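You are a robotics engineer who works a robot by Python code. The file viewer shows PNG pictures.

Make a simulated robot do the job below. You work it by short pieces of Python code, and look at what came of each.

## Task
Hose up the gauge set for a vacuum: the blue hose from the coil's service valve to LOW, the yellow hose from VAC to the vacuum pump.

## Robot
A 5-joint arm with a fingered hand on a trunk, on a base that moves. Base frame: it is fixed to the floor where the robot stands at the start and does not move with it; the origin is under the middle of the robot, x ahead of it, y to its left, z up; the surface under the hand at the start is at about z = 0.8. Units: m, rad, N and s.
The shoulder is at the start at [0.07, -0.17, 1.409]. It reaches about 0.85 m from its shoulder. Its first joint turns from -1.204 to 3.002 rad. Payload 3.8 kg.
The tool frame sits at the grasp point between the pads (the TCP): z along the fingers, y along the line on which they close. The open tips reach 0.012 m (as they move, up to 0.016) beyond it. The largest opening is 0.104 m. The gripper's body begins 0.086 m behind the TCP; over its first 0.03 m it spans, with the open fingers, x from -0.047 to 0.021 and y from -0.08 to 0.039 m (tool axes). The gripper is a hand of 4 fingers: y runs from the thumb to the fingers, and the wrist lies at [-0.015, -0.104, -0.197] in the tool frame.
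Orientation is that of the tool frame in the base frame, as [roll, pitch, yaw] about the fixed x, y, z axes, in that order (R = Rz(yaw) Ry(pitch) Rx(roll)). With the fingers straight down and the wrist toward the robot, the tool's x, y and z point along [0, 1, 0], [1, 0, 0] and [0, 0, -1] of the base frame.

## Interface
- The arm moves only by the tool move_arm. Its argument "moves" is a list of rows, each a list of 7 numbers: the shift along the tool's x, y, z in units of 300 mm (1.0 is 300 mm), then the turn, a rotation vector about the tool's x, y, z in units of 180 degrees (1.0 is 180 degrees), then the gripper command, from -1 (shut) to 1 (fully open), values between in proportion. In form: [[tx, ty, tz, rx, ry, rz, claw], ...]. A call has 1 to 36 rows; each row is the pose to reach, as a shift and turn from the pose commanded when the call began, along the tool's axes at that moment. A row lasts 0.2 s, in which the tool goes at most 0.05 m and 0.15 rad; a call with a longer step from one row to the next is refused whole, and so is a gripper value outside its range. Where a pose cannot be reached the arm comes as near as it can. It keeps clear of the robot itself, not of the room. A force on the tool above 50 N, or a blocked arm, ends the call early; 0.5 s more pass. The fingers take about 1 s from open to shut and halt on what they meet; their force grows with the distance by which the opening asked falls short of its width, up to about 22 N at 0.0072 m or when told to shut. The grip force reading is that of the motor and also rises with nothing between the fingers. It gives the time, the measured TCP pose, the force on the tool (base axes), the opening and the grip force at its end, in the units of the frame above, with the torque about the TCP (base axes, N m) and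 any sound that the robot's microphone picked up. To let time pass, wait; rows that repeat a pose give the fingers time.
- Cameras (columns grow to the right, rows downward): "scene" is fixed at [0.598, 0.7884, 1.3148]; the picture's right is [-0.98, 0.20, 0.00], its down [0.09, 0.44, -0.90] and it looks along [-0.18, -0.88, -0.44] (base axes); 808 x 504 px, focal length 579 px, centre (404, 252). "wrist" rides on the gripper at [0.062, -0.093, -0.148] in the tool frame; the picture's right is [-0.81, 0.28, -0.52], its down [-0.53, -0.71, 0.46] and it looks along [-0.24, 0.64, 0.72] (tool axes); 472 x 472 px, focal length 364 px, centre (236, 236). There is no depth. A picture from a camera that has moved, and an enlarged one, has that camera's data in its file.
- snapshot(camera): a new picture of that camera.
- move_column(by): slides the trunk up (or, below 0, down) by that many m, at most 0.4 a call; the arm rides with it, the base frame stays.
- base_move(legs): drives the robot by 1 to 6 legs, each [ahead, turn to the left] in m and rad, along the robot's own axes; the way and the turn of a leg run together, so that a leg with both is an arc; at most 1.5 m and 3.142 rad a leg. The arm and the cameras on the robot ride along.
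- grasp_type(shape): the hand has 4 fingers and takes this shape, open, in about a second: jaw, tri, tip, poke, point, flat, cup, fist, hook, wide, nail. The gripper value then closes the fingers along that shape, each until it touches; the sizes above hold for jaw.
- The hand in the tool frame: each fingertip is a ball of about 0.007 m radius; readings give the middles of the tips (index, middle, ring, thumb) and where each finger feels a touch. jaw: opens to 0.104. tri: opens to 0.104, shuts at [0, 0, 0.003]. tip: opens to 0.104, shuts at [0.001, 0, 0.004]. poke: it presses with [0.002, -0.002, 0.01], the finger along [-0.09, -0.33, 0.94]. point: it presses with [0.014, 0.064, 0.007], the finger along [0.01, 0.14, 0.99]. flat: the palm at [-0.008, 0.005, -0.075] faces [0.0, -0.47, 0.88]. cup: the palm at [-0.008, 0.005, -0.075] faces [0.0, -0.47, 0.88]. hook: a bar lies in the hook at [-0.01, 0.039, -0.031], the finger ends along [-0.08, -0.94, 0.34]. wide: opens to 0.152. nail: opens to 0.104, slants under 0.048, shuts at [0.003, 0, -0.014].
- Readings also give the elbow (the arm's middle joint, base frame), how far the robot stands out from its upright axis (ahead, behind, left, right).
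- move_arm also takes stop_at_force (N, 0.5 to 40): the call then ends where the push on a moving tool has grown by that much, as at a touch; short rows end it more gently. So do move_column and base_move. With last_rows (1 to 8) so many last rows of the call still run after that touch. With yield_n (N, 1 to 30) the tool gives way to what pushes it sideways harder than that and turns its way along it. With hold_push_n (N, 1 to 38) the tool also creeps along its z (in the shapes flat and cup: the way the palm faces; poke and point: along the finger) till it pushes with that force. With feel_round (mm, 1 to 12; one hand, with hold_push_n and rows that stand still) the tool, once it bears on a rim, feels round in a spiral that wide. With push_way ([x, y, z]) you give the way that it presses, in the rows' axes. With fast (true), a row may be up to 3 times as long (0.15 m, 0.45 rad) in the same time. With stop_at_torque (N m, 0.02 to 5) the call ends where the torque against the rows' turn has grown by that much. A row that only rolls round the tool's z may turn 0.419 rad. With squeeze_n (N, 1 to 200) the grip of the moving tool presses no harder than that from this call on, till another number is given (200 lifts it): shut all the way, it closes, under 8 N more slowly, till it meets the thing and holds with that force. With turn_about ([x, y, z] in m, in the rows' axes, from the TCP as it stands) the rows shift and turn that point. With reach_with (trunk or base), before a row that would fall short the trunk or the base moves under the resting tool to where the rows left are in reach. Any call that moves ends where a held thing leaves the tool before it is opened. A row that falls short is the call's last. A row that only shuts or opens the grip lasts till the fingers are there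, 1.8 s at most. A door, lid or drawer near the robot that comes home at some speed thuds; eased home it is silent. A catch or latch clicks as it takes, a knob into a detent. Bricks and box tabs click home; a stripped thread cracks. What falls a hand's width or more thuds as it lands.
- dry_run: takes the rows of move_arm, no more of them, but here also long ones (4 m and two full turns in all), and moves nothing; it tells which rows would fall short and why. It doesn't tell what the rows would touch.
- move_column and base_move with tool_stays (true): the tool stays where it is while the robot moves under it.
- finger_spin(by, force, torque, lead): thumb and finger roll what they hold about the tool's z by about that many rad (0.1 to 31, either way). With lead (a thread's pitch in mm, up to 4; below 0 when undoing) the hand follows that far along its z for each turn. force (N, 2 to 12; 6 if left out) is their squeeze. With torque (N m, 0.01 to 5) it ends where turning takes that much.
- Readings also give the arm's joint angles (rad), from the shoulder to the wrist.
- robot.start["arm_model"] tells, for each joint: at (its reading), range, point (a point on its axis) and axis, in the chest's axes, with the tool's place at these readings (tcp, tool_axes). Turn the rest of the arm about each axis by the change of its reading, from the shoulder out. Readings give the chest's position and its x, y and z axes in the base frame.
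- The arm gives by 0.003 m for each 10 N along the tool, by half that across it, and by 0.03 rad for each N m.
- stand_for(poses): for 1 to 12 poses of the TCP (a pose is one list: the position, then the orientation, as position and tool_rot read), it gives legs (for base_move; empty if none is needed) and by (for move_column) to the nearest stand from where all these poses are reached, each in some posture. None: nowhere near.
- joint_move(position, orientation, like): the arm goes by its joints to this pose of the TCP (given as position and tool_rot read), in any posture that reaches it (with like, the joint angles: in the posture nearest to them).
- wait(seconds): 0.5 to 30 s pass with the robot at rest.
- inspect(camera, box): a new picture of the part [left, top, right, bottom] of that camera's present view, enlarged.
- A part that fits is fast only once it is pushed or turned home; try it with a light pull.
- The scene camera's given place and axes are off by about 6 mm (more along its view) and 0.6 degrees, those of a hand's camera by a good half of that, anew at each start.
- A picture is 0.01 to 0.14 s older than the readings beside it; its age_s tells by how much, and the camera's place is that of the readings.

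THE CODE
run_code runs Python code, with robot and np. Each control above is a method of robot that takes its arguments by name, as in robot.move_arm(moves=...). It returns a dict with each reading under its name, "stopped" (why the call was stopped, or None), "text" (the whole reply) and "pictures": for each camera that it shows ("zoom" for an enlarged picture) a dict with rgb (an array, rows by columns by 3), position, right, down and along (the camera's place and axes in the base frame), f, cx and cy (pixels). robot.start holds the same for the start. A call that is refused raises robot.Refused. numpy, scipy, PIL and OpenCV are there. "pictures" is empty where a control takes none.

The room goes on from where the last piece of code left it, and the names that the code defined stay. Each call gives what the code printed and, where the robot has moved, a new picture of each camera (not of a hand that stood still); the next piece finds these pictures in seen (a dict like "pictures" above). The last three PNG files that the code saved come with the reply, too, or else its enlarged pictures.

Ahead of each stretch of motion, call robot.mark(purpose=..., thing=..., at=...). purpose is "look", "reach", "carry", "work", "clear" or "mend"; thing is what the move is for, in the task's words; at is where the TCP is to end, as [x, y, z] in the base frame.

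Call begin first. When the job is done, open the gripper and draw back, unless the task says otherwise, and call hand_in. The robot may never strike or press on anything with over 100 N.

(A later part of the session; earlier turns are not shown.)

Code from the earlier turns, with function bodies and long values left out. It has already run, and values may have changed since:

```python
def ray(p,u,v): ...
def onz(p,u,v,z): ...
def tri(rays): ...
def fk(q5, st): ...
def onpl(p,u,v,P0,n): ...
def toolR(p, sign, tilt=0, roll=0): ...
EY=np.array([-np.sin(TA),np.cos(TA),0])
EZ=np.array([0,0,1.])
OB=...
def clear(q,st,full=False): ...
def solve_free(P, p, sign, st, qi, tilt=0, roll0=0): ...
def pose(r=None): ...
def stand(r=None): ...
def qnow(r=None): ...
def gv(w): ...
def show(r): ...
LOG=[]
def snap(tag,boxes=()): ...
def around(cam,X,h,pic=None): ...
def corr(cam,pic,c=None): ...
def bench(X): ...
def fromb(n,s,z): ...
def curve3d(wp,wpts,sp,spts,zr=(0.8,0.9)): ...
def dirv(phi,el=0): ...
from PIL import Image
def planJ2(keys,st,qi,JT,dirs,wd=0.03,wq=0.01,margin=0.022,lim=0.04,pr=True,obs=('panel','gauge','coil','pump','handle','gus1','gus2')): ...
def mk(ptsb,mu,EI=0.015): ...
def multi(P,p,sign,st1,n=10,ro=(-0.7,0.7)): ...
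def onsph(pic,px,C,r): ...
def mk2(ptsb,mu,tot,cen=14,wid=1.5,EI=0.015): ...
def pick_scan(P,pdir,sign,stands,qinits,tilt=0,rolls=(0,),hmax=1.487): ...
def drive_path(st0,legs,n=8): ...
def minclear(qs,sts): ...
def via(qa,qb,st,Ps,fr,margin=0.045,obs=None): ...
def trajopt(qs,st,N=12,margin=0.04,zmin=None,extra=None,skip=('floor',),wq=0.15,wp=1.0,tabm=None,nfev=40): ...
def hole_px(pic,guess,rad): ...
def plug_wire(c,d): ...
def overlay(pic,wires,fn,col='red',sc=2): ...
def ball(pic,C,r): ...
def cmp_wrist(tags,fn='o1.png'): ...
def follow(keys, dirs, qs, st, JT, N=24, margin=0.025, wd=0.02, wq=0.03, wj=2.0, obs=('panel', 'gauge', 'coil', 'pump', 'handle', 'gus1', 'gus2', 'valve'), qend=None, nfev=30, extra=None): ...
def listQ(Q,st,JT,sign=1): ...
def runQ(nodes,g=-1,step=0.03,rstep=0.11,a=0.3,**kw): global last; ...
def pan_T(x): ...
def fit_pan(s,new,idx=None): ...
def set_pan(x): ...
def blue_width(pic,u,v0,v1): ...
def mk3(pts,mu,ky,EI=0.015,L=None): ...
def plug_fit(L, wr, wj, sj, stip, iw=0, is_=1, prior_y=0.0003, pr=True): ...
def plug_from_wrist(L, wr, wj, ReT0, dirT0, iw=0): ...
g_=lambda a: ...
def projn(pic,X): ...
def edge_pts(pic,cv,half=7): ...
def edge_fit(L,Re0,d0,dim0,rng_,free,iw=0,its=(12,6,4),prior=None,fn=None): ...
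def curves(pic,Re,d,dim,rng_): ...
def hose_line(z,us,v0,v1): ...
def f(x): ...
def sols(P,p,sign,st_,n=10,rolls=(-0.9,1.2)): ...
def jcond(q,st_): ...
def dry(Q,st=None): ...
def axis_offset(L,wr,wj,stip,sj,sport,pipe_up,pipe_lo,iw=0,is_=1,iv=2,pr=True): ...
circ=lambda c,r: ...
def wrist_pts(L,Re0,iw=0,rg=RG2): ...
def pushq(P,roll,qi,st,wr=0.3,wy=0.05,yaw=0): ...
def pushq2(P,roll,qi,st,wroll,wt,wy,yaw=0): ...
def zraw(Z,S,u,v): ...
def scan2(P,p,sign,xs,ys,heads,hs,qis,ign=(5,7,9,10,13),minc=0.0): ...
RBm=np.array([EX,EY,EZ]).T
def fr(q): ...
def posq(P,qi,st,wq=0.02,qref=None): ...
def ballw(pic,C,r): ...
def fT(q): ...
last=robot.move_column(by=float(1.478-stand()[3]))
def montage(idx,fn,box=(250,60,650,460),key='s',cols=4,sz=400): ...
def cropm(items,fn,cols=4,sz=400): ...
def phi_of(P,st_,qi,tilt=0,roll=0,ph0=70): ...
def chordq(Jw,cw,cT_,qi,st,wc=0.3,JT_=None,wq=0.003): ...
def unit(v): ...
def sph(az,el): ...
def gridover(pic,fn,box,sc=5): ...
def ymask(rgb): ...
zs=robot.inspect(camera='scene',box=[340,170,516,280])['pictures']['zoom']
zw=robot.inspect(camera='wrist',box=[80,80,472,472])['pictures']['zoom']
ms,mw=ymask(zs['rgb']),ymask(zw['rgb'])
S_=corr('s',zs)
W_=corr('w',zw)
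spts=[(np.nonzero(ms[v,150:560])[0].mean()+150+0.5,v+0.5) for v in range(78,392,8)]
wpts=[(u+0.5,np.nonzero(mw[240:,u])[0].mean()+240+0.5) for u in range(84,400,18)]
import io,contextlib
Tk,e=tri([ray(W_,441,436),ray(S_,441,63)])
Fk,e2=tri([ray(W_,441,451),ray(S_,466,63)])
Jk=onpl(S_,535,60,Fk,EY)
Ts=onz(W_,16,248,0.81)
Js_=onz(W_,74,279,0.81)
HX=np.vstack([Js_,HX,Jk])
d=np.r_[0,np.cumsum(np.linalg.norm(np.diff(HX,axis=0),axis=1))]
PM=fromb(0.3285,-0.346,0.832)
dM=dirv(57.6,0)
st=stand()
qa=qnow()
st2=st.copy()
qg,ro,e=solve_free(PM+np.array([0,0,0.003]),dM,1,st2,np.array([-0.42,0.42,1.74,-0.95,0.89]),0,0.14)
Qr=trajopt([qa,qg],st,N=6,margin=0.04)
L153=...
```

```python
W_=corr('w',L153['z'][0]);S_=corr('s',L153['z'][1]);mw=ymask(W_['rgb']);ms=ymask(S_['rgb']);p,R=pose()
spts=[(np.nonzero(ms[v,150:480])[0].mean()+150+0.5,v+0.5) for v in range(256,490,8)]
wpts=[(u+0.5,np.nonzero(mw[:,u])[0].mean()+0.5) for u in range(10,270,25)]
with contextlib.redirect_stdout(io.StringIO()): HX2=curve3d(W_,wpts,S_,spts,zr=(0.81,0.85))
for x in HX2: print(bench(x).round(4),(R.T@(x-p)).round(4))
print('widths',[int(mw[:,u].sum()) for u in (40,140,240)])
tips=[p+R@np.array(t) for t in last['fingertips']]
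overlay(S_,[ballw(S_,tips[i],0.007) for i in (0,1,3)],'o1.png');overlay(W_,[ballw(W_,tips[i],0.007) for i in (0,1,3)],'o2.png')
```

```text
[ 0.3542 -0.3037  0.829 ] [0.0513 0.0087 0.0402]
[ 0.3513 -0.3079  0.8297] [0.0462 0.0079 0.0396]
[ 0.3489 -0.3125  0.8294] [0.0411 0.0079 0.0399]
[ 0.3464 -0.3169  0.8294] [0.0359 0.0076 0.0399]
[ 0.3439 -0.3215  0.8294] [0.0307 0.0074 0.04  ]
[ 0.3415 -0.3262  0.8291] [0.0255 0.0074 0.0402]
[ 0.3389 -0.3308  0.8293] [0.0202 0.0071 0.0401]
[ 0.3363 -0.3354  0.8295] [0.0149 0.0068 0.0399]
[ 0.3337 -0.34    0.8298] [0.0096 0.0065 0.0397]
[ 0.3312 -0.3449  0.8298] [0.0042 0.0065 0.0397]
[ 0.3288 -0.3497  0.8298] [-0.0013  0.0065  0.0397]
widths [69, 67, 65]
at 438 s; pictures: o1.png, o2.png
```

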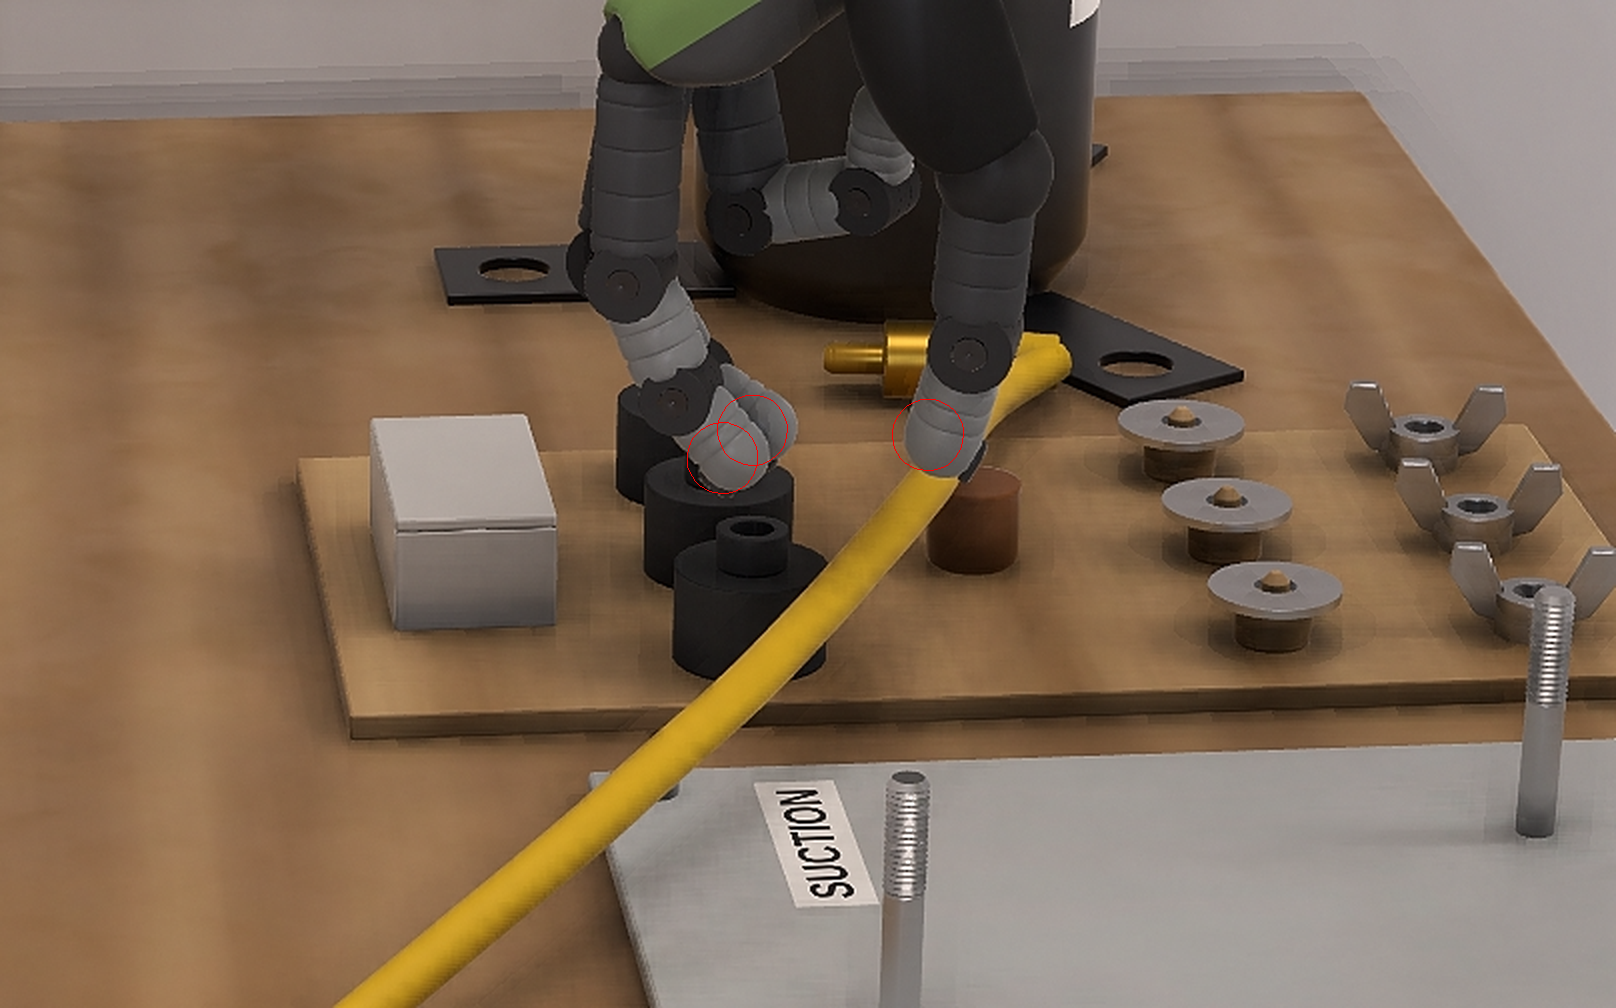

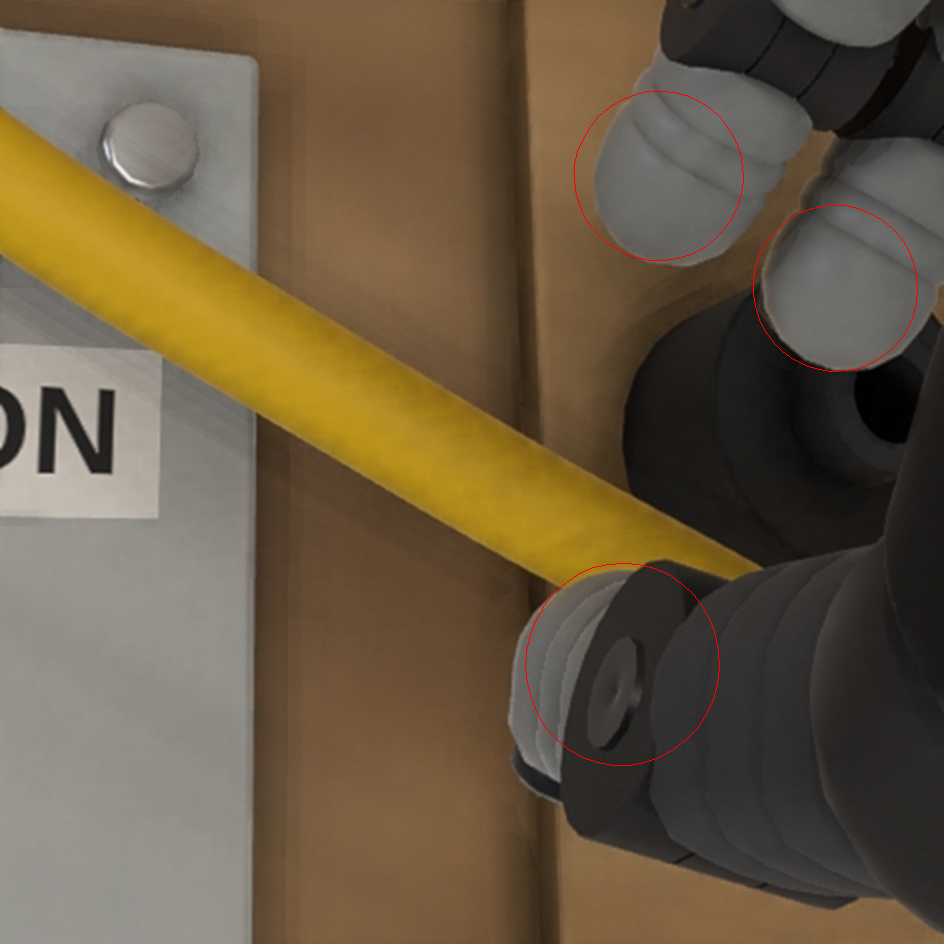

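```python
PM=fromb(0.335,-0.338,0.8296);st=stand();qa=qnow();off=pose()[0]-fk(qa,st)[0];dR=pose()[1]@fk(qa,st)[1].T
st2=st.copy();st2[3]-=0.034
Rg=toolR(dirv(56),1,0,np.radians(9));Pg=PM-Rg@np.array([0,-0.001,0.003])
qg,ro,e=solve_free(Pg-off,dirv(56),1,st2,qa,0,0.14);print(qg,np.degrees(ro),e)
robot.mark(purpose='mend',thing='yellow hose lying across the parts board',at=[float(v) for v in Pg])
ok=runQ([qg],g=gv(0.026),step=0.008,rstep=0.05)
p,R=pose();dz=Pg[2]-p[2];print('to go',bench(Pg-p),dz)
if ok and np.linalg.norm((Pg-p)[:2])<0.003:
    last=robot.move_column(by=float(dz),stop_at_force=3);show(last)
L154=snap('atM',[around('wrist',PM,65),around('scene',PM+np.array([0,0,0.008]),26)])
p,R=pose();print(R.T@(PM-p))
```

```text
[-0.3781  0.3937  1.728  -0.9996  0.8785] 9.38885467966101 3.081091347785671e-10
2 rows; end [ 0.3018 -0.3701  0.8675] [-0.38  0.39  1.73 -1.    0.88] {'parts': (0.051, 10)}
every row is in reach
{'t': 439.3, 'stopped': None, 'position': [0.3014, -0.3709, 0.867], 'tool_rot': [-2.975, -0.002, 0.977], 'force': [0.2, 0.4, 0.0], 'moment': [-0.03, -0.01, -0.04], 'gripper_width': 0.0243, 'gripper_force': 0.1, 'joint angles': [-0.375, 0.391, 0.0, 1.723, 0.0, -0.998, 0.874], 'chest position': [-0.0376, -0.0682, 1.4735], 'robot x, y, heading': [-0.0396, -0.0677, 0.067]}
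fingertips: [[0.0096, 0.0195, 0.0041], [-0.0091, 0.0196, 0.0047], [-0.0261, -0.0072, -0.0563], [0.0001, -0.0204, 0.0029]]
joints allow a turn about the tool's z of: [0.0, 0.0]
to go [-0.001  -0.0001 -0.0346] -0.03459336944325475
{'t': 442.1, 'stopped': None, 'position': [0.3013, -0.369, 0.8315], 'tool_rot': [-2.974, -0.002, 0.977], 'force': [-0.5, -0.1, 0.0], 'moment': [-0.03, -0.02, 0.01], 'gripper_width': 0.0243, 'gripper_force': 0.0, 'joint angles': [-0.372, 0.387, 0.0, 1.714, 0.0, -0.991, 0.871], 'chest position': [-0.0382, -0.0698, 1.4413], 'robot x, y, heading': [-0.0396, -0.0677, 0.067]}
fingertips: [[0.0096, 0.0195, 0.0041], [-0.0091, 0.0196, 0.0047], [-0.0261, -0.0072, -0.0563], [0.0001, -0.0204, 0.0029]]
[-0.0021 -0.0008  0.0021]
at 442 s; pictures: scene, wrist, z1.png, z2.png
```

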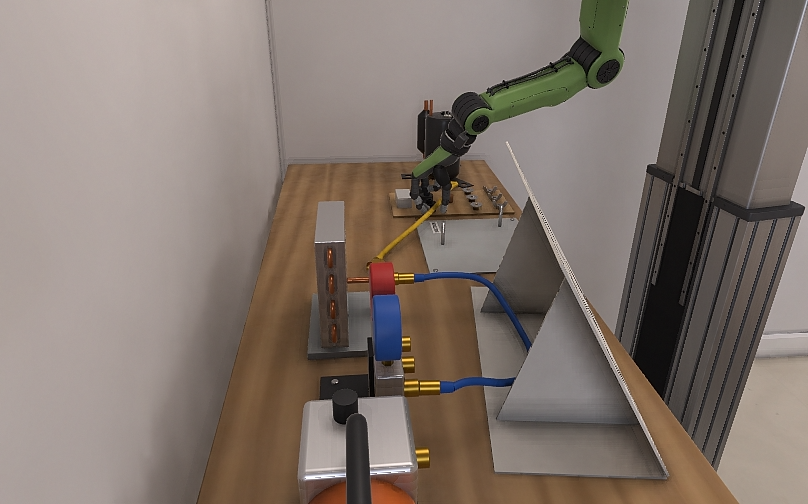

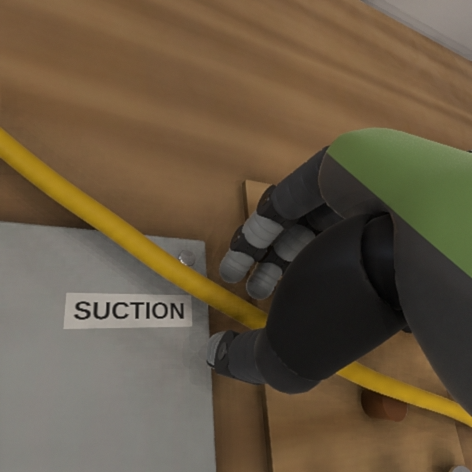

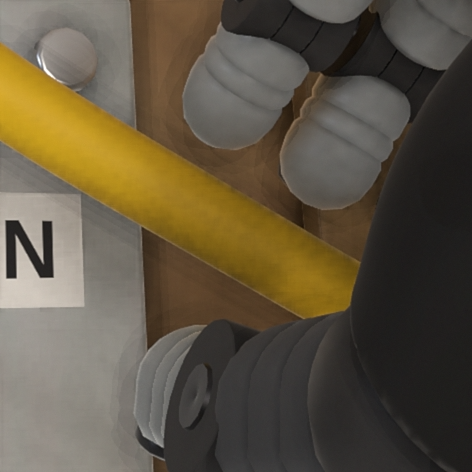

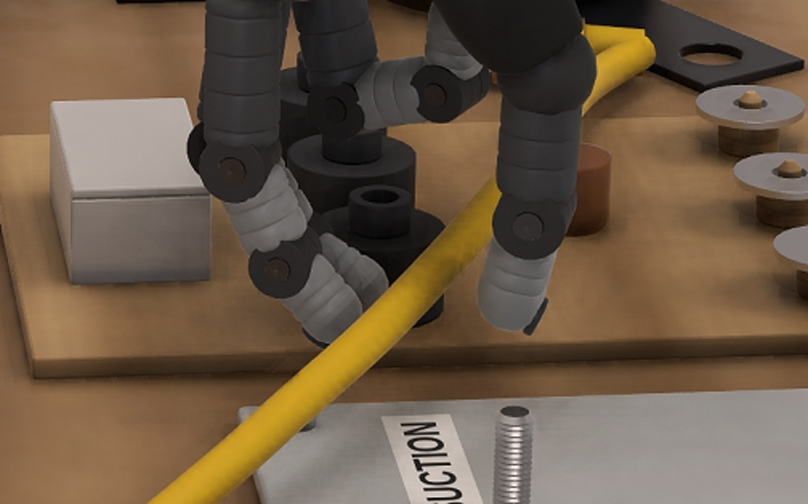

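```python
p,R=pose()
Wa=corr('w',zw);ma=ymask(Wa['rgb']);apts=[(u+0.5,np.nonzero(ma[240:,u])[0].mean()+240+0.5) for u in range(200,330,6)]
W_=corr('w',L154['z'][0]);mw=ymask(W_['rgb']);wpts=[(u+0.5,np.nonzero(mw[:,u])[0].mean()+0.5) for u in range(100,300,30)]
with contextlib.redirect_stdout(io.StringIO()): H3=curve3d(W_,wpts,Wa,apts,zr=(0.82,0.845))
for x in H3: print('w+w',bench(x).round(4),(R.T@(x-p)).round(4))
S_=corr('s',L154['z'][1]);ms=ymask(S_['rgb']);spts=[(np.nonzero(ms[v,150:520])[0].mean()+150+0.5,v+0.5) for v in (290,310,330,350,370)]
with contextlib.redirect_stdout(io.StringIO()): H4=curve3d(S_,spts,Wa,apts,zr=(0.82,0.845))
for x in H4: print('s+w',bench(x).round(4),(R.T@(x-p)).round(4))
tips=[p+R@np.array(t) for t in last['fingertips']]
ax=[np.array([p+R@np.array([x,-0.0005,0.003]) for x in (-0.02,0.03)])]
overlay(S_,[ballw(S_,tips[i],0.007) for i in (0,1,3)]+ax,'o1.png');overlay(W_,[ballw(W_,tips[i],0.007) for i in (0,1,3)]+ax,'o2.png')
```

```text
w+w [ 0.3463 -0.3149  0.8325] [ 0.0236 -0.0023 -0.0006]
w+w [ 0.344  -0.3188  0.8328] [ 0.0191 -0.0025 -0.0009]
w+w [ 0.3417 -0.3223  0.8338] [ 0.0148 -0.003  -0.0018]
w+w [ 0.3395 -0.3264  0.834 ] [ 0.0102 -0.0031 -0.002 ]
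w+w [ 0.3373 -0.3305  0.834 ] [ 0.0056 -0.0031 -0.002 ]
w+w [ 0.335  -0.3345  0.8344] [ 0.001  -0.0033 -0.0024]
w+w [ 0.3327 -0.3385  0.8347] [-0.0037 -0.0034 -0.0027]
s+w [ 0.3373 -0.3303  0.8316] [ 0.0058 -0.0028  0.0004]
s+w [ 0.3432 -0.3198  0.8312] [ 0.0178 -0.0025  0.0008]
s+w [ 0.3492 -0.3095  0.8308] [ 0.0297 -0.002   0.0011]
s+w [ 0.3551 -0.3008  0.8298] [ 0.0402 -0.0007  0.0019]
s+w [ 0.3614 -0.2925  0.8287] [0.0505 0.0011 0.0028]
at 442 s; pictures: o1.png, o2.png
```

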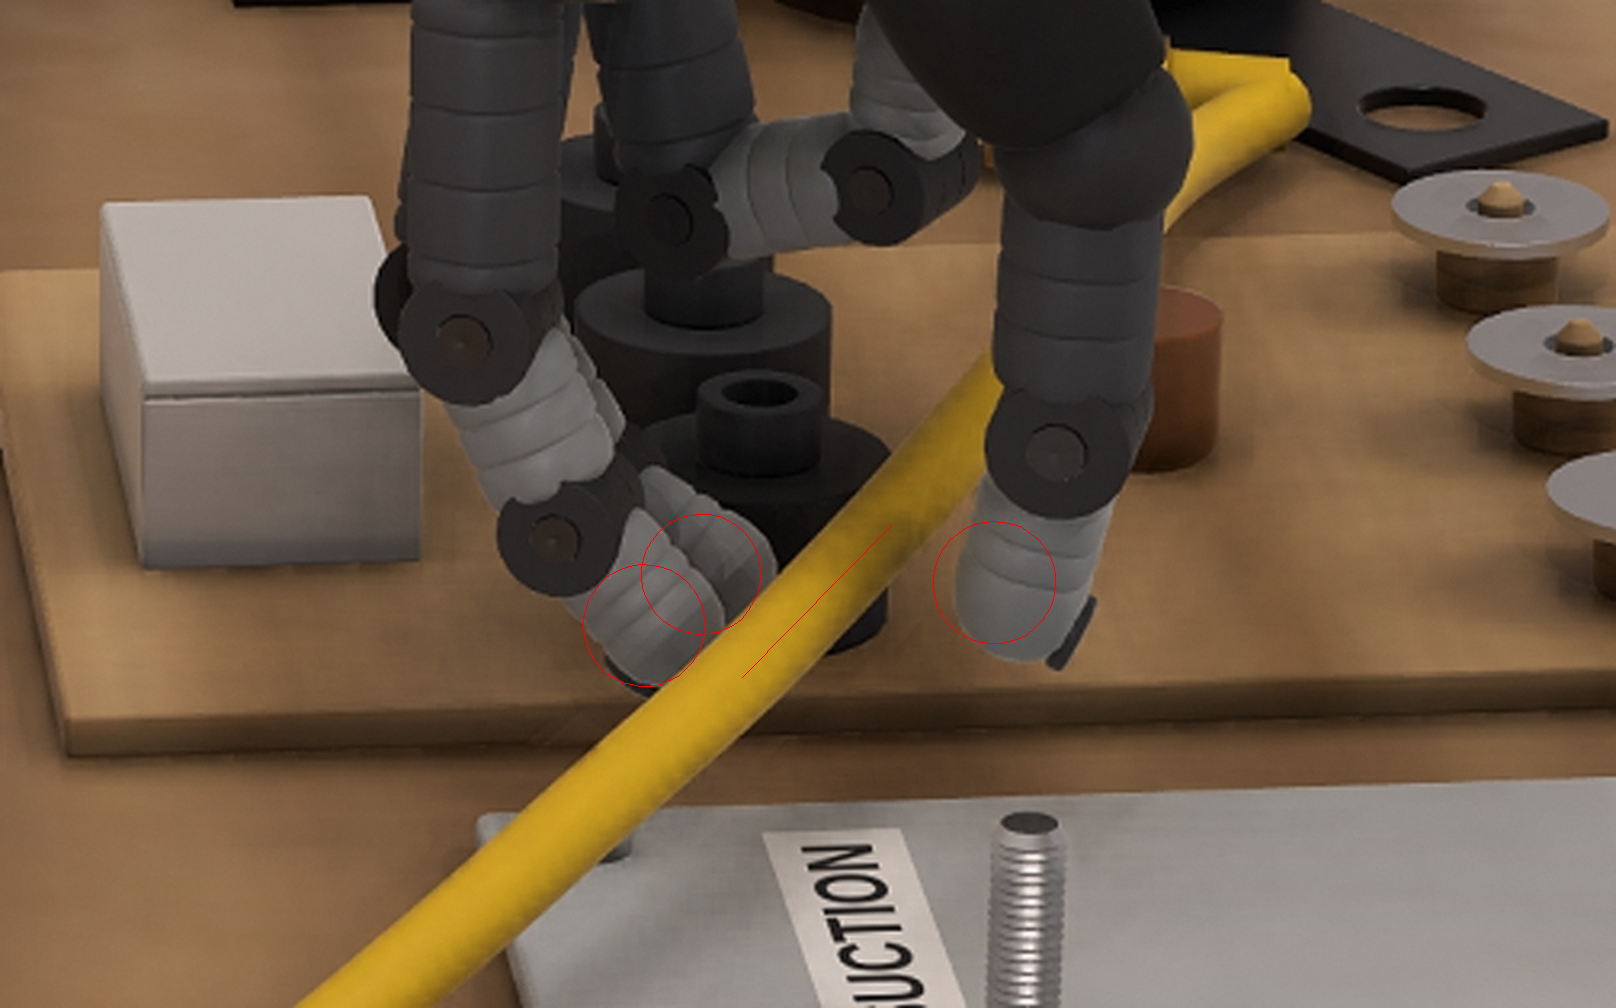

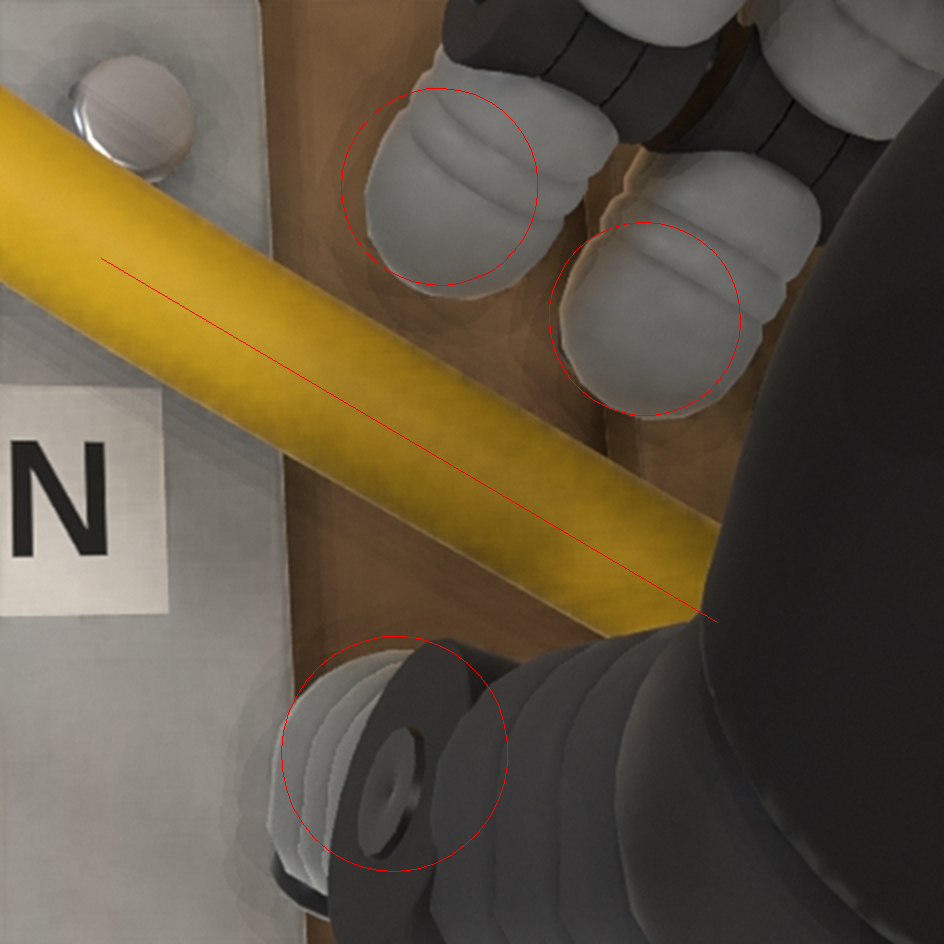

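```python
last=robot.move_column(by=0.004);print(last['position'])
last=robot.move_arm(moves=[[0,0,0,0,0,0,gv(0.0095)]]);show(last)
L155=snap('touchM',[around('wrist',PM,65),around('scene',PM+np.array([0,0,0.008]),26)])
```

```text
[0.3016, -0.3698, 0.8369]
{'t': 443.8, 'stopped': None, 'position': [0.3015, -0.3699, 0.8367], 'tool_rot': [-2.976, 0.002, 0.981], 'force': [-0.9, -0.2, -0.7], 'moment': [-0.02, 0.02, -0.02], 'gripper_width': 0.0099, 'gripper_force': 4.8, 'joint angles': [-0.377, 0.393, 0.0, 1.731, 0.0, -1.005, 0.874], 'chest position': [-0.0382, -0.0698, 1.4413], 'robot x, y, heading': [-0.0396, -0.0677, 0.067]}
mean force: [0.21, -0.32, 0.13]
fingertips: [[0.0093, 0.0112, 0.0036], [-0.0093, 0.0129, 0.0043], [-0.0249, -0.0066, -0.0554], [0.0001, -0.0117, 0.0025]]
joints allow a turn about the tool's z of: [0.0, 0.0]
at 444 s; pictures: scene, wrist, z1.png, z2.png
```

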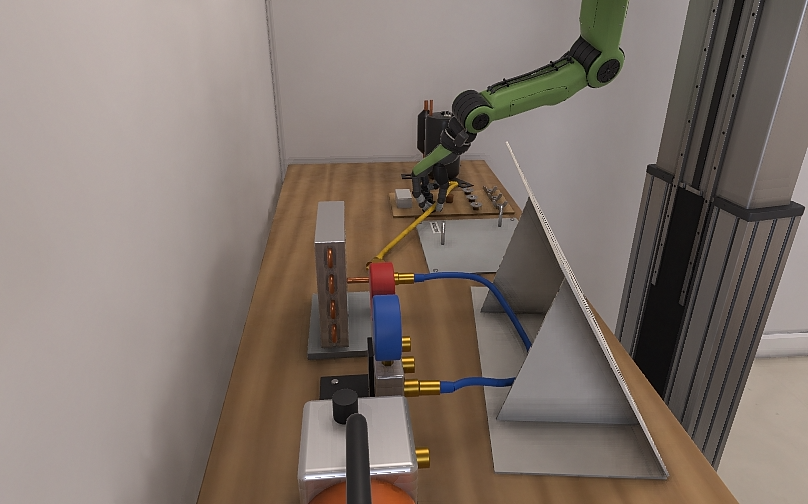

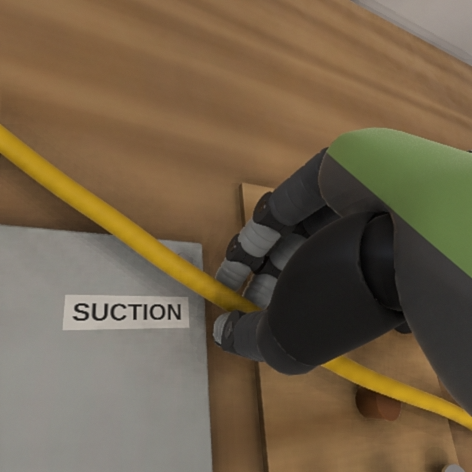

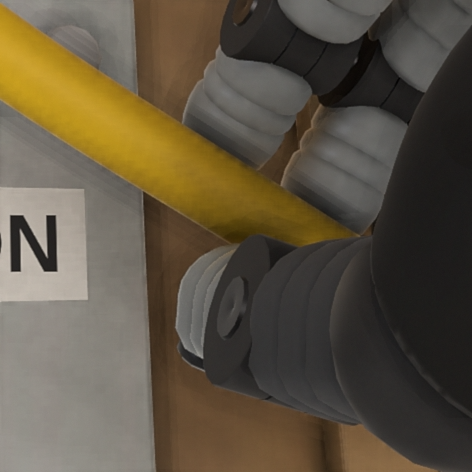

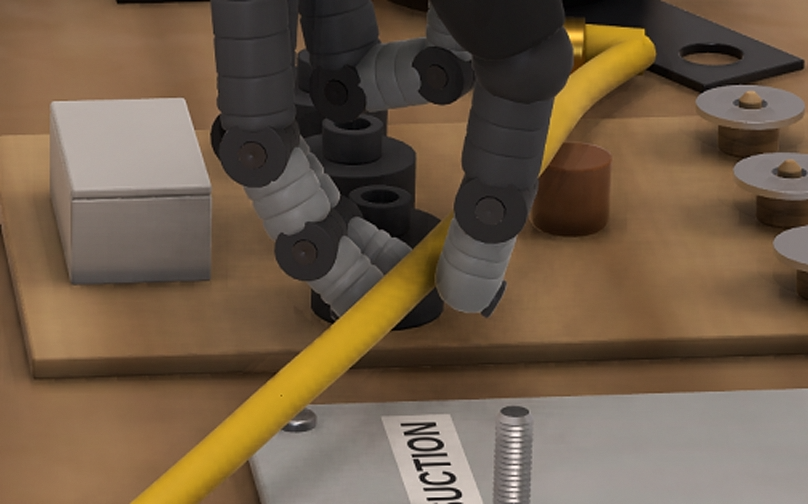

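```python
p,R=pose();W_=corr('w',L155['z'][0]);S_=corr('s',L155['z'][1])
tips=[p+R@np.array(t) for t in last['fingertips']]
ax=[np.array([p+R@np.array([x,-0.0005,0.003]) for x in (-0.02,0.03)])]
overlay(S_,[ballw(S_,tips[i],0.007) for i in (0,1,3)]+ax,'o1.png');overlay(W_,[ballw(W_,tips[i],0.007) for i in (0,1,3)]+ax,'o2.png')
cropm([(LOG[25]['w'],(140,190,340,390),'25'),(LOG[26]['w'],(140,190,340,390),'26'),(LOG[28]['w'],(140,190,340,390),'28'),(L155['w'],(140,190,340,390),'now')],'m1.png')
```

```text
at 444 s; pictures: o1.png, o2.png, m1.png
```

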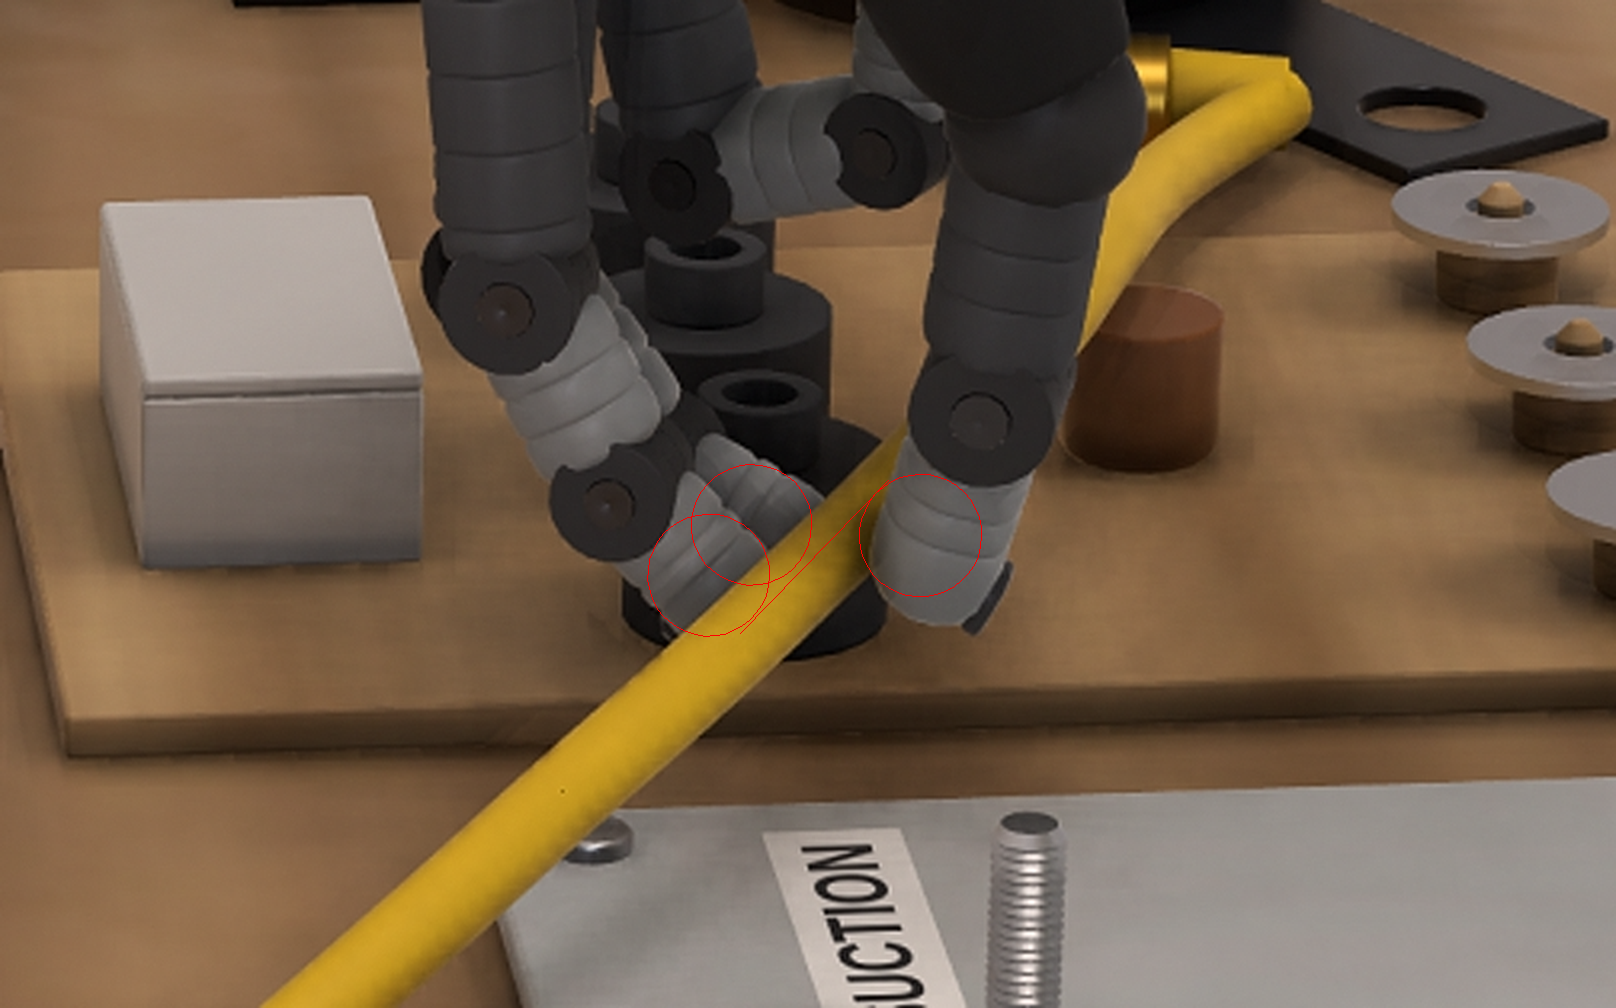

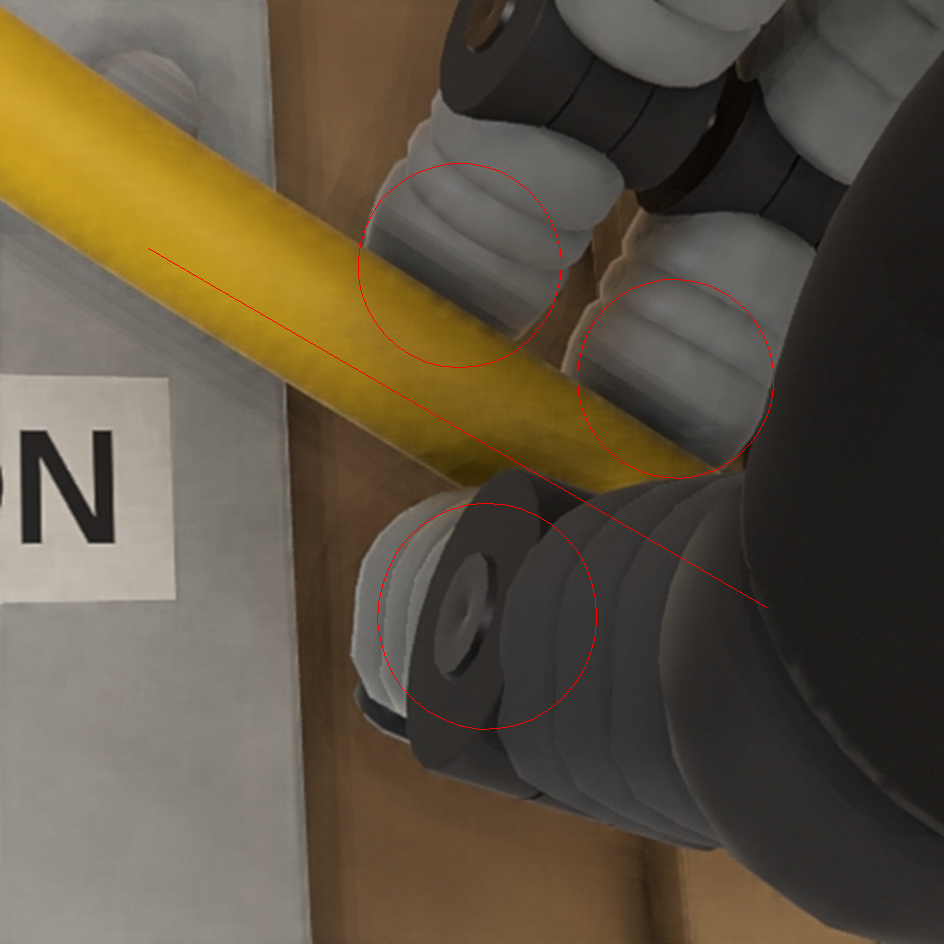

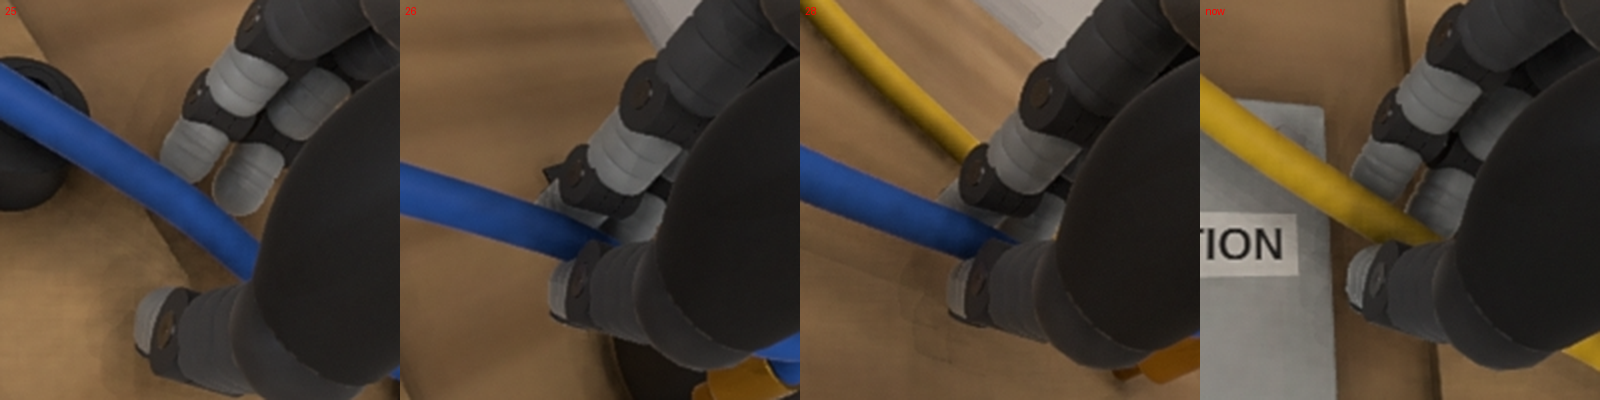

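```python
last=robot.move_arm(moves=[[0,0,0,0,0,0,-1]]);show(last)
L156=snap('shutM',[around('wrist',PM,65),around('scene',PM+np.array([0,0,0.008]),26)])
robot.mark(purpose='carry',thing='yellow hose, to lay it along the ports',at=[float(v) for v in fromb(0.37,0.28,0.9)])
last=robot.move_column(by=0.034);show(last)
L157=snap('upM',[around('wrist',pose()[0],65),('scene',[340,150,540,275])])
```

```text
{'t': 444.9, 'stopped': None, 'position': [0.3016, -0.3697, 0.8366], 'tool_rot': [-2.976, 0.0, 0.98], 'force': [0.2, 0.1, 1.3], 'moment': [0.02, 0.0, -0.01], 'gripper_width': 0.0077, 'gripper_force': 21.8, 'joint angles': [-0.377, 0.391, 0.0, 1.731, 0.0, -1.004, 0.874], 'chest position': [-0.0382, -0.0699, 1.4413], 'robot x, y, heading': [-0.0396, -0.0677, 0.067]}
mean force: [-0.17, 0.03, -0.04]
fingertips: [[0.0094, 0.0133, 0.0032], [-0.0082, 0.0117, 0.0042], [-0.0254, -0.0068, -0.0631], [-0.0004, -0.0104, 0.0036]]
joints allow a turn about the tool's z of: [0.0, 0.0]
{'t': 447.2, 'stopped': None, 'position': [0.302, -0.3703, 0.8693], 'tool_rot': [-2.976, 0.0, 0.98], 'force': [0.0, -0.4, -0.6], 'moment': [0.0, 0.01, 0.02], 'gripper_width': 0.0076, 'gripper_force': 22.4, 'joint angles': [-0.374, 0.391, 0.0, 1.721, 0.0, -0.997, 0.873], 'chest position': [-0.0383, -0.0684, 1.4782], 'robot x, y, heading': [-0.0396, -0.0677, 0.067]}
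fingertips: [[0.0091, 0.0121, 0.0027], [-0.0086, 0.0113, 0.0044], [-0.0254, -0.0043, -0.0659], [-0.0004, -0.0104, 0.0036]]
at 448 s; pictures: scene, wrist, z1.png, z2.png
```

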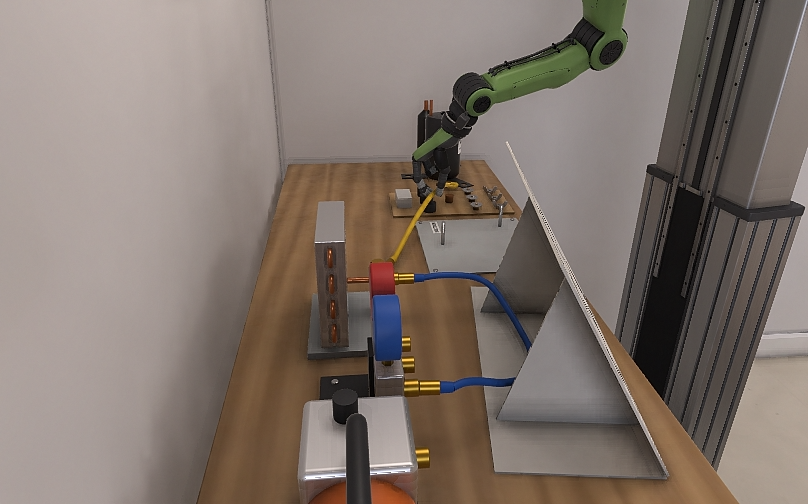

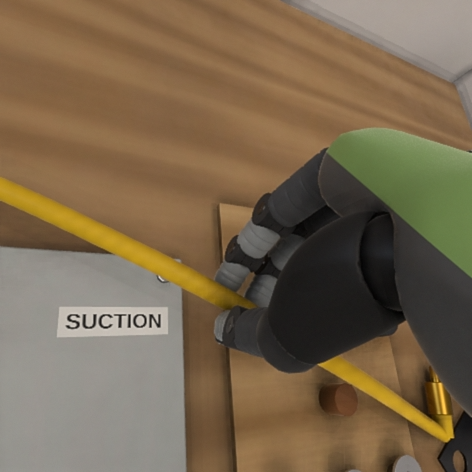

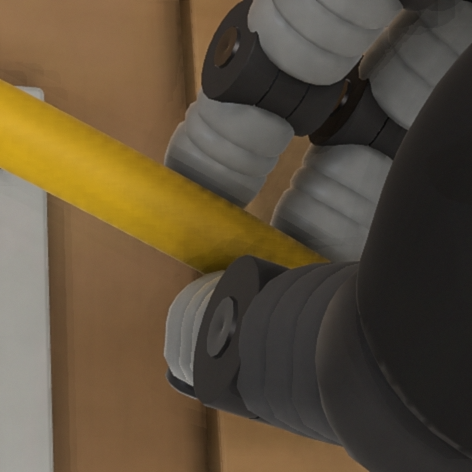

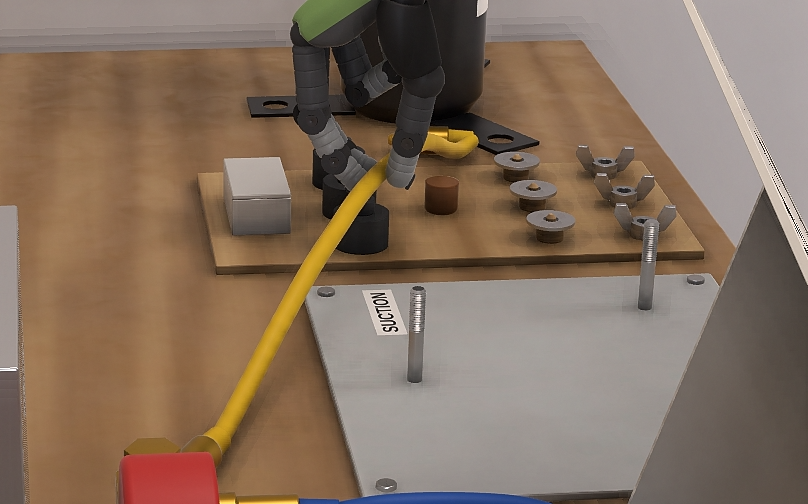

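```python
st=stand();qa=qnow();P0=bench(fk(qa,st)[0]);qs=[qa]
for P,ph in (((P0[0],P0[1],0.92),56),((P0[0]+0.003,P0[1],0.98),55),((P0[0]+0.02,P0[1]+0.01,1.05),49),((P0[0]+0.04,P0[1]+0.025,1.12),41)):
    q,ro,e=solve_free(fromb(*P),dirv(ph),1,st,qs[-1],0,0.1);qs.append(q);print(q.round(2),round(np.degrees(ro),1),round(e,4))
robot.mark(purpose='carry',thing='yellow hose, to lay it along the ports',at=[float(v) for v in fromb(0.37,0.28,0.9)])
if e<3e-4:
    ok=runQ(qs[1:],g=-1,step=0.022,rstep=0.08)
    L158=snap('liftM',[around('wrist',pose()[0],65),('scene',[270,20,590,220])])
```

```text
[-0.43  0.46  1.92 -1.12  0.94] 7.3 0.0
[-0.47  0.55  2.13 -1.27  1.03] 4.3 0.0
[-0.37  0.57  2.31 -1.58  1.1 ] 2.4 0.0
[-0.12  0.52  2.42 -1.97  1.08] 3.1 0.0
15 rows; end [ 0.3439 -0.3492  1.12  ] [-0.12  0.52  2.42 -1.97  1.08] {'parts': (0.06, 10)}
every row is in reach
{'t': 451.4, 'stopped': None, 'position': [0.3424, -0.3489, 1.1202], 'tool_rot': [-3.088, -0.001, 0.715], 'force': [-0.2, 0.3, -0.9], 'moment': [-0.03, 0.03, 0.01], 'gripper_width': 0.0074, 'gripper_force': 22.2, 'joint angles': [-0.12, 0.518, 0.0, 2.424, 0.0, -1.977, 1.08], 'chest position': [-0.0382, -0.0679, 1.4782], 'robot x, y, heading': [-0.0396, -0.0677, 0.067]}
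fingertips: [[0.0086, 0.0117, 0.0033], [-0.0102, 0.0116, 0.0038], [-0.0254, -0.0043, -0.0659], [-0.0004, -0.0104, 0.0036]]
joints allow a turn about the tool's z of: [0.0, 0.0]
at 453 s; pictures: scene, wrist, z1.png, z2.png
```

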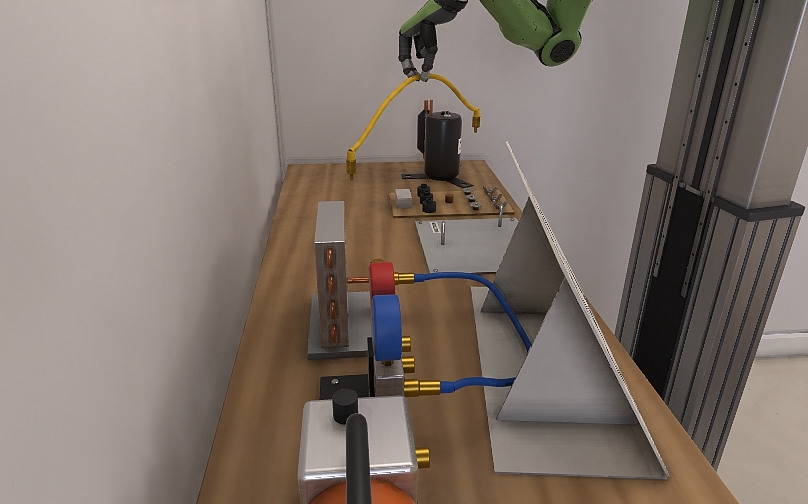

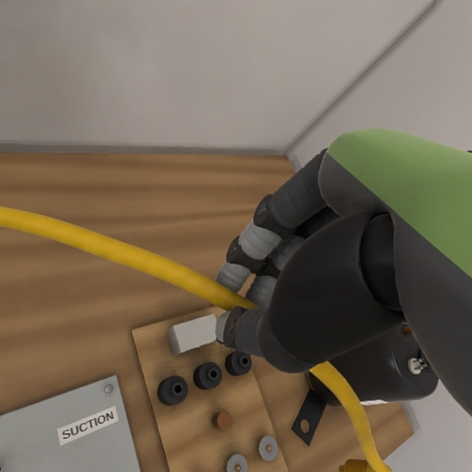

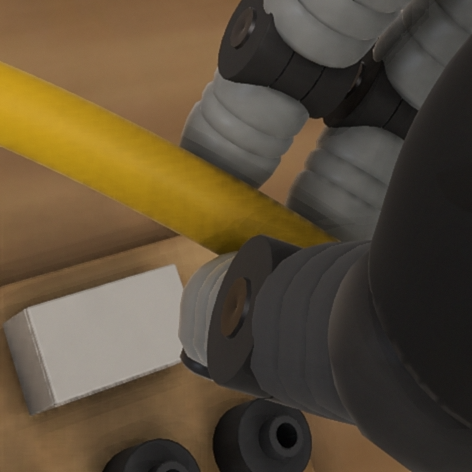

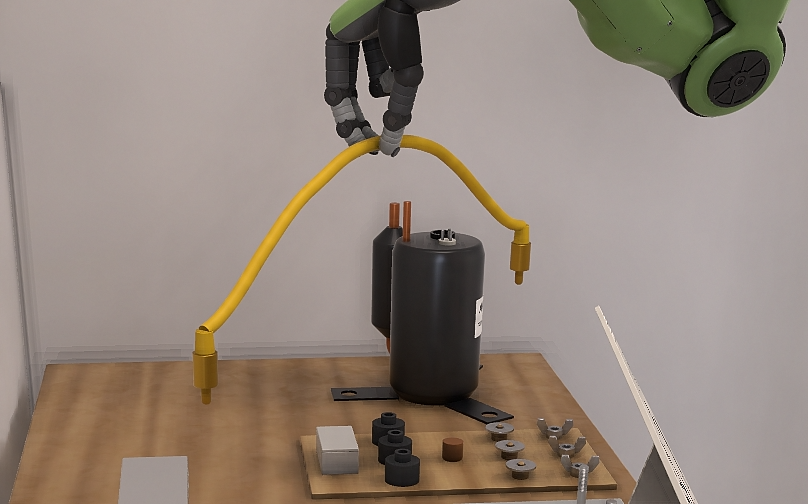

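```python
st=stand();qa=qnow();p,R=pose();S_=corr('s',L158['z'][1])
nrm=np.cross(R[:,0],EZ)
for nm,uv in (('near joint',(205,328)),('near tip',(207,404)),('far joint',(522,224)),('far tip',(519,284))):
    X=onpl(S_,*uv,p,nrm);print(nm,bench(X).round(3),'along',round((X-p)@R[:,0],3),'down',round(p[2]-X[2],3))
Wf=corr('w',L158['w']);Xf,e=tri([ray(Wf,352,470),ray(S_,520,262)]);print('far nut',bench(Xf),e)
for P in ((0.49,-0.41,0.84),(0.51,-0.38,0.84)):
  for h in (1.3,1.38,1.475):
    st_=st.copy();st_[3]=h;out=[]
    for ph in (70,78,86,94):
        q,ro,e=solve_free(fromb(*P),dirv(ph),1,st_,np.array([0.0,0.3,1.5,-0.8,0.3]),0,-0.2);out.append((ph,round(np.degrees(ro)),round(e,4),q.round(1).tolist()))
    print(P,h,out)
```

```text
near joint [ 0.513 -0.167  1.018] along 0.2 down 0.102
near tip [ 0.514 -0.166  0.962] along 0.201 down 0.158
far joint [ 0.218 -0.481  1.015] along -0.231 down 0.105
far tip [ 0.217 -0.481  0.959] along -0.232 down 0.161
far nut [ 0.2229 -0.4638  0.9839] [0.0016059031878901439, 0.001605903187890285]
(0.49, -0.41, 0.84) 1.3 [(70, -17, np.float64(0.0), [-0.3, 0.7, 1.8, -0.7, 0.9]), (78, -20, np.float64(0.0), [-0.3, 0.8, 1.8, -0.5, 0.9]), (86, -24, np.float64(0.0), [-0.4, 0.8, 1.7, -0.3, 0.9]), (94, -30, np.float64(0.0), [-0.4, 0.8, 1.6, -0.0, 0.9])]
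(0.49, -0.41, 0.84) 1.38 [(70, -14, np.float64(0.0), [-0.2, 0.6, 1.5, -0.6, 0.8]), (78, -20, np.float64(0.0), [-0.2, 0.6, 1.5, -0.3, 0.7]), (86, -27, np.float64(0.0), [-0.3, 0.6, 1.4, -0.0, 0.7]), (94, -40, np.float64(0.0), [-0.2, 0.6, 1.1, 0.4, 0.6])]
(0.49, -0.41, 0.84) 1.475 [(70, -11, np.float64(0.0), [-0.0, 0.4, 1.1, -0.3, 0.6]), (78, -20, np.float64(0.0), [-0.1, 0.4, 1.0, 0.0, 0.5]), (86, -38, np.float64(0.0028), [0.1, 0.4, 0.5, 0.7, 0.4]), (94, -42, np.float64(0.0339), [0.0, 0.4, 0.6, 0.8, 0.4])]
(0.51, -0.38, 0.84) 1.3 [(70, -16, np.float64(0.0), [-0.2, 0.6, 1.8, -0.8, 0.8]), (78, -22, np.float64(0.0), [-0.3, 0.7, 1.8, -0.6, 0.8]), (86, -27, np.float64(0.0), [-0.3, 0.7, 1.7, -0.3, 0.8]), (94, -34, np.float64(0.0), [-0.3, 0.7, 1.6, -0.0, 0.7])]
(0.51, -0.38, 0.84) 1.38 [(70, -12, np.float64(0.0), [-0.1, 0.5, 1.5, -0.7, 0.7]), (78, -20, np.float64(0.0), [-0.2, 0.5, 1.5, -0.4, 0.6]), (86, -29, np.float64(0.0), [-0.2, 0.5, 1.4, -0.1, 0.6]), (94, -44, np.float64(0.0), [-0.2, 0.5, 1.1, 0.5, 0.5])]
(0.51, -0.38, 0.84) 1.475 [(70, -9, np.float64(0.0), [0.0, 0.4, 1.1, -0.4, 0.5]), (78, -19, np.float64(0.0), [-0.0, 0.4, 1.0, -0.1, 0.5]), (86, -38, np.float64(0.0013), [0.1, 0.4, 0.5, 0.7, 0.4]), (94, -42, np.float64(0.0336), [0.1, 0.4, 0.6, 0.7, 0.3])]
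at 453 s; pictures: none, as the robot has not moved
```

```python
import time
L159=snap('re',[])
Image.fromarray(L159['s']['rgb']).resize((1616,1008),Image.LANCZOS).save('a.png')
Image.fromarray(L159['w']['rgb']).resize((944,944),Image.LANCZOS).save('b.png')
show(last)
```

```text
{'t': 451.4, 'stopped': None, 'position': [0.3424, -0.3489, 1.1202], 'tool_rot': [-3.088, -0.001, 0.715], 'force': [-0.2, 0.3, -0.9], 'moment': [-0.03, 0.03, 0.01], 'gripper_width': 0.0074, 'gripper_force': 22.2, 'joint angles': [-0.12, 0.518, 0.0, 2.424, 0.0, -1.977, 1.08], 'chest position': [-0.0382, -0.0679, 1.4782], 'robot x, y, heading': [-0.0396, -0.0677, 0.067]}
fingertips: [[0.0086, 0.0117, 0.0033], [-0.0102, 0.0116, 0.0038], [-0.0254, -0.0043, -0.0659], [-0.0004, -0.0104, 0.0036]]
joints allow a turn about the tool's z of: [0.0, 0.0]
at 453 s; pictures: a.png, b.png
```

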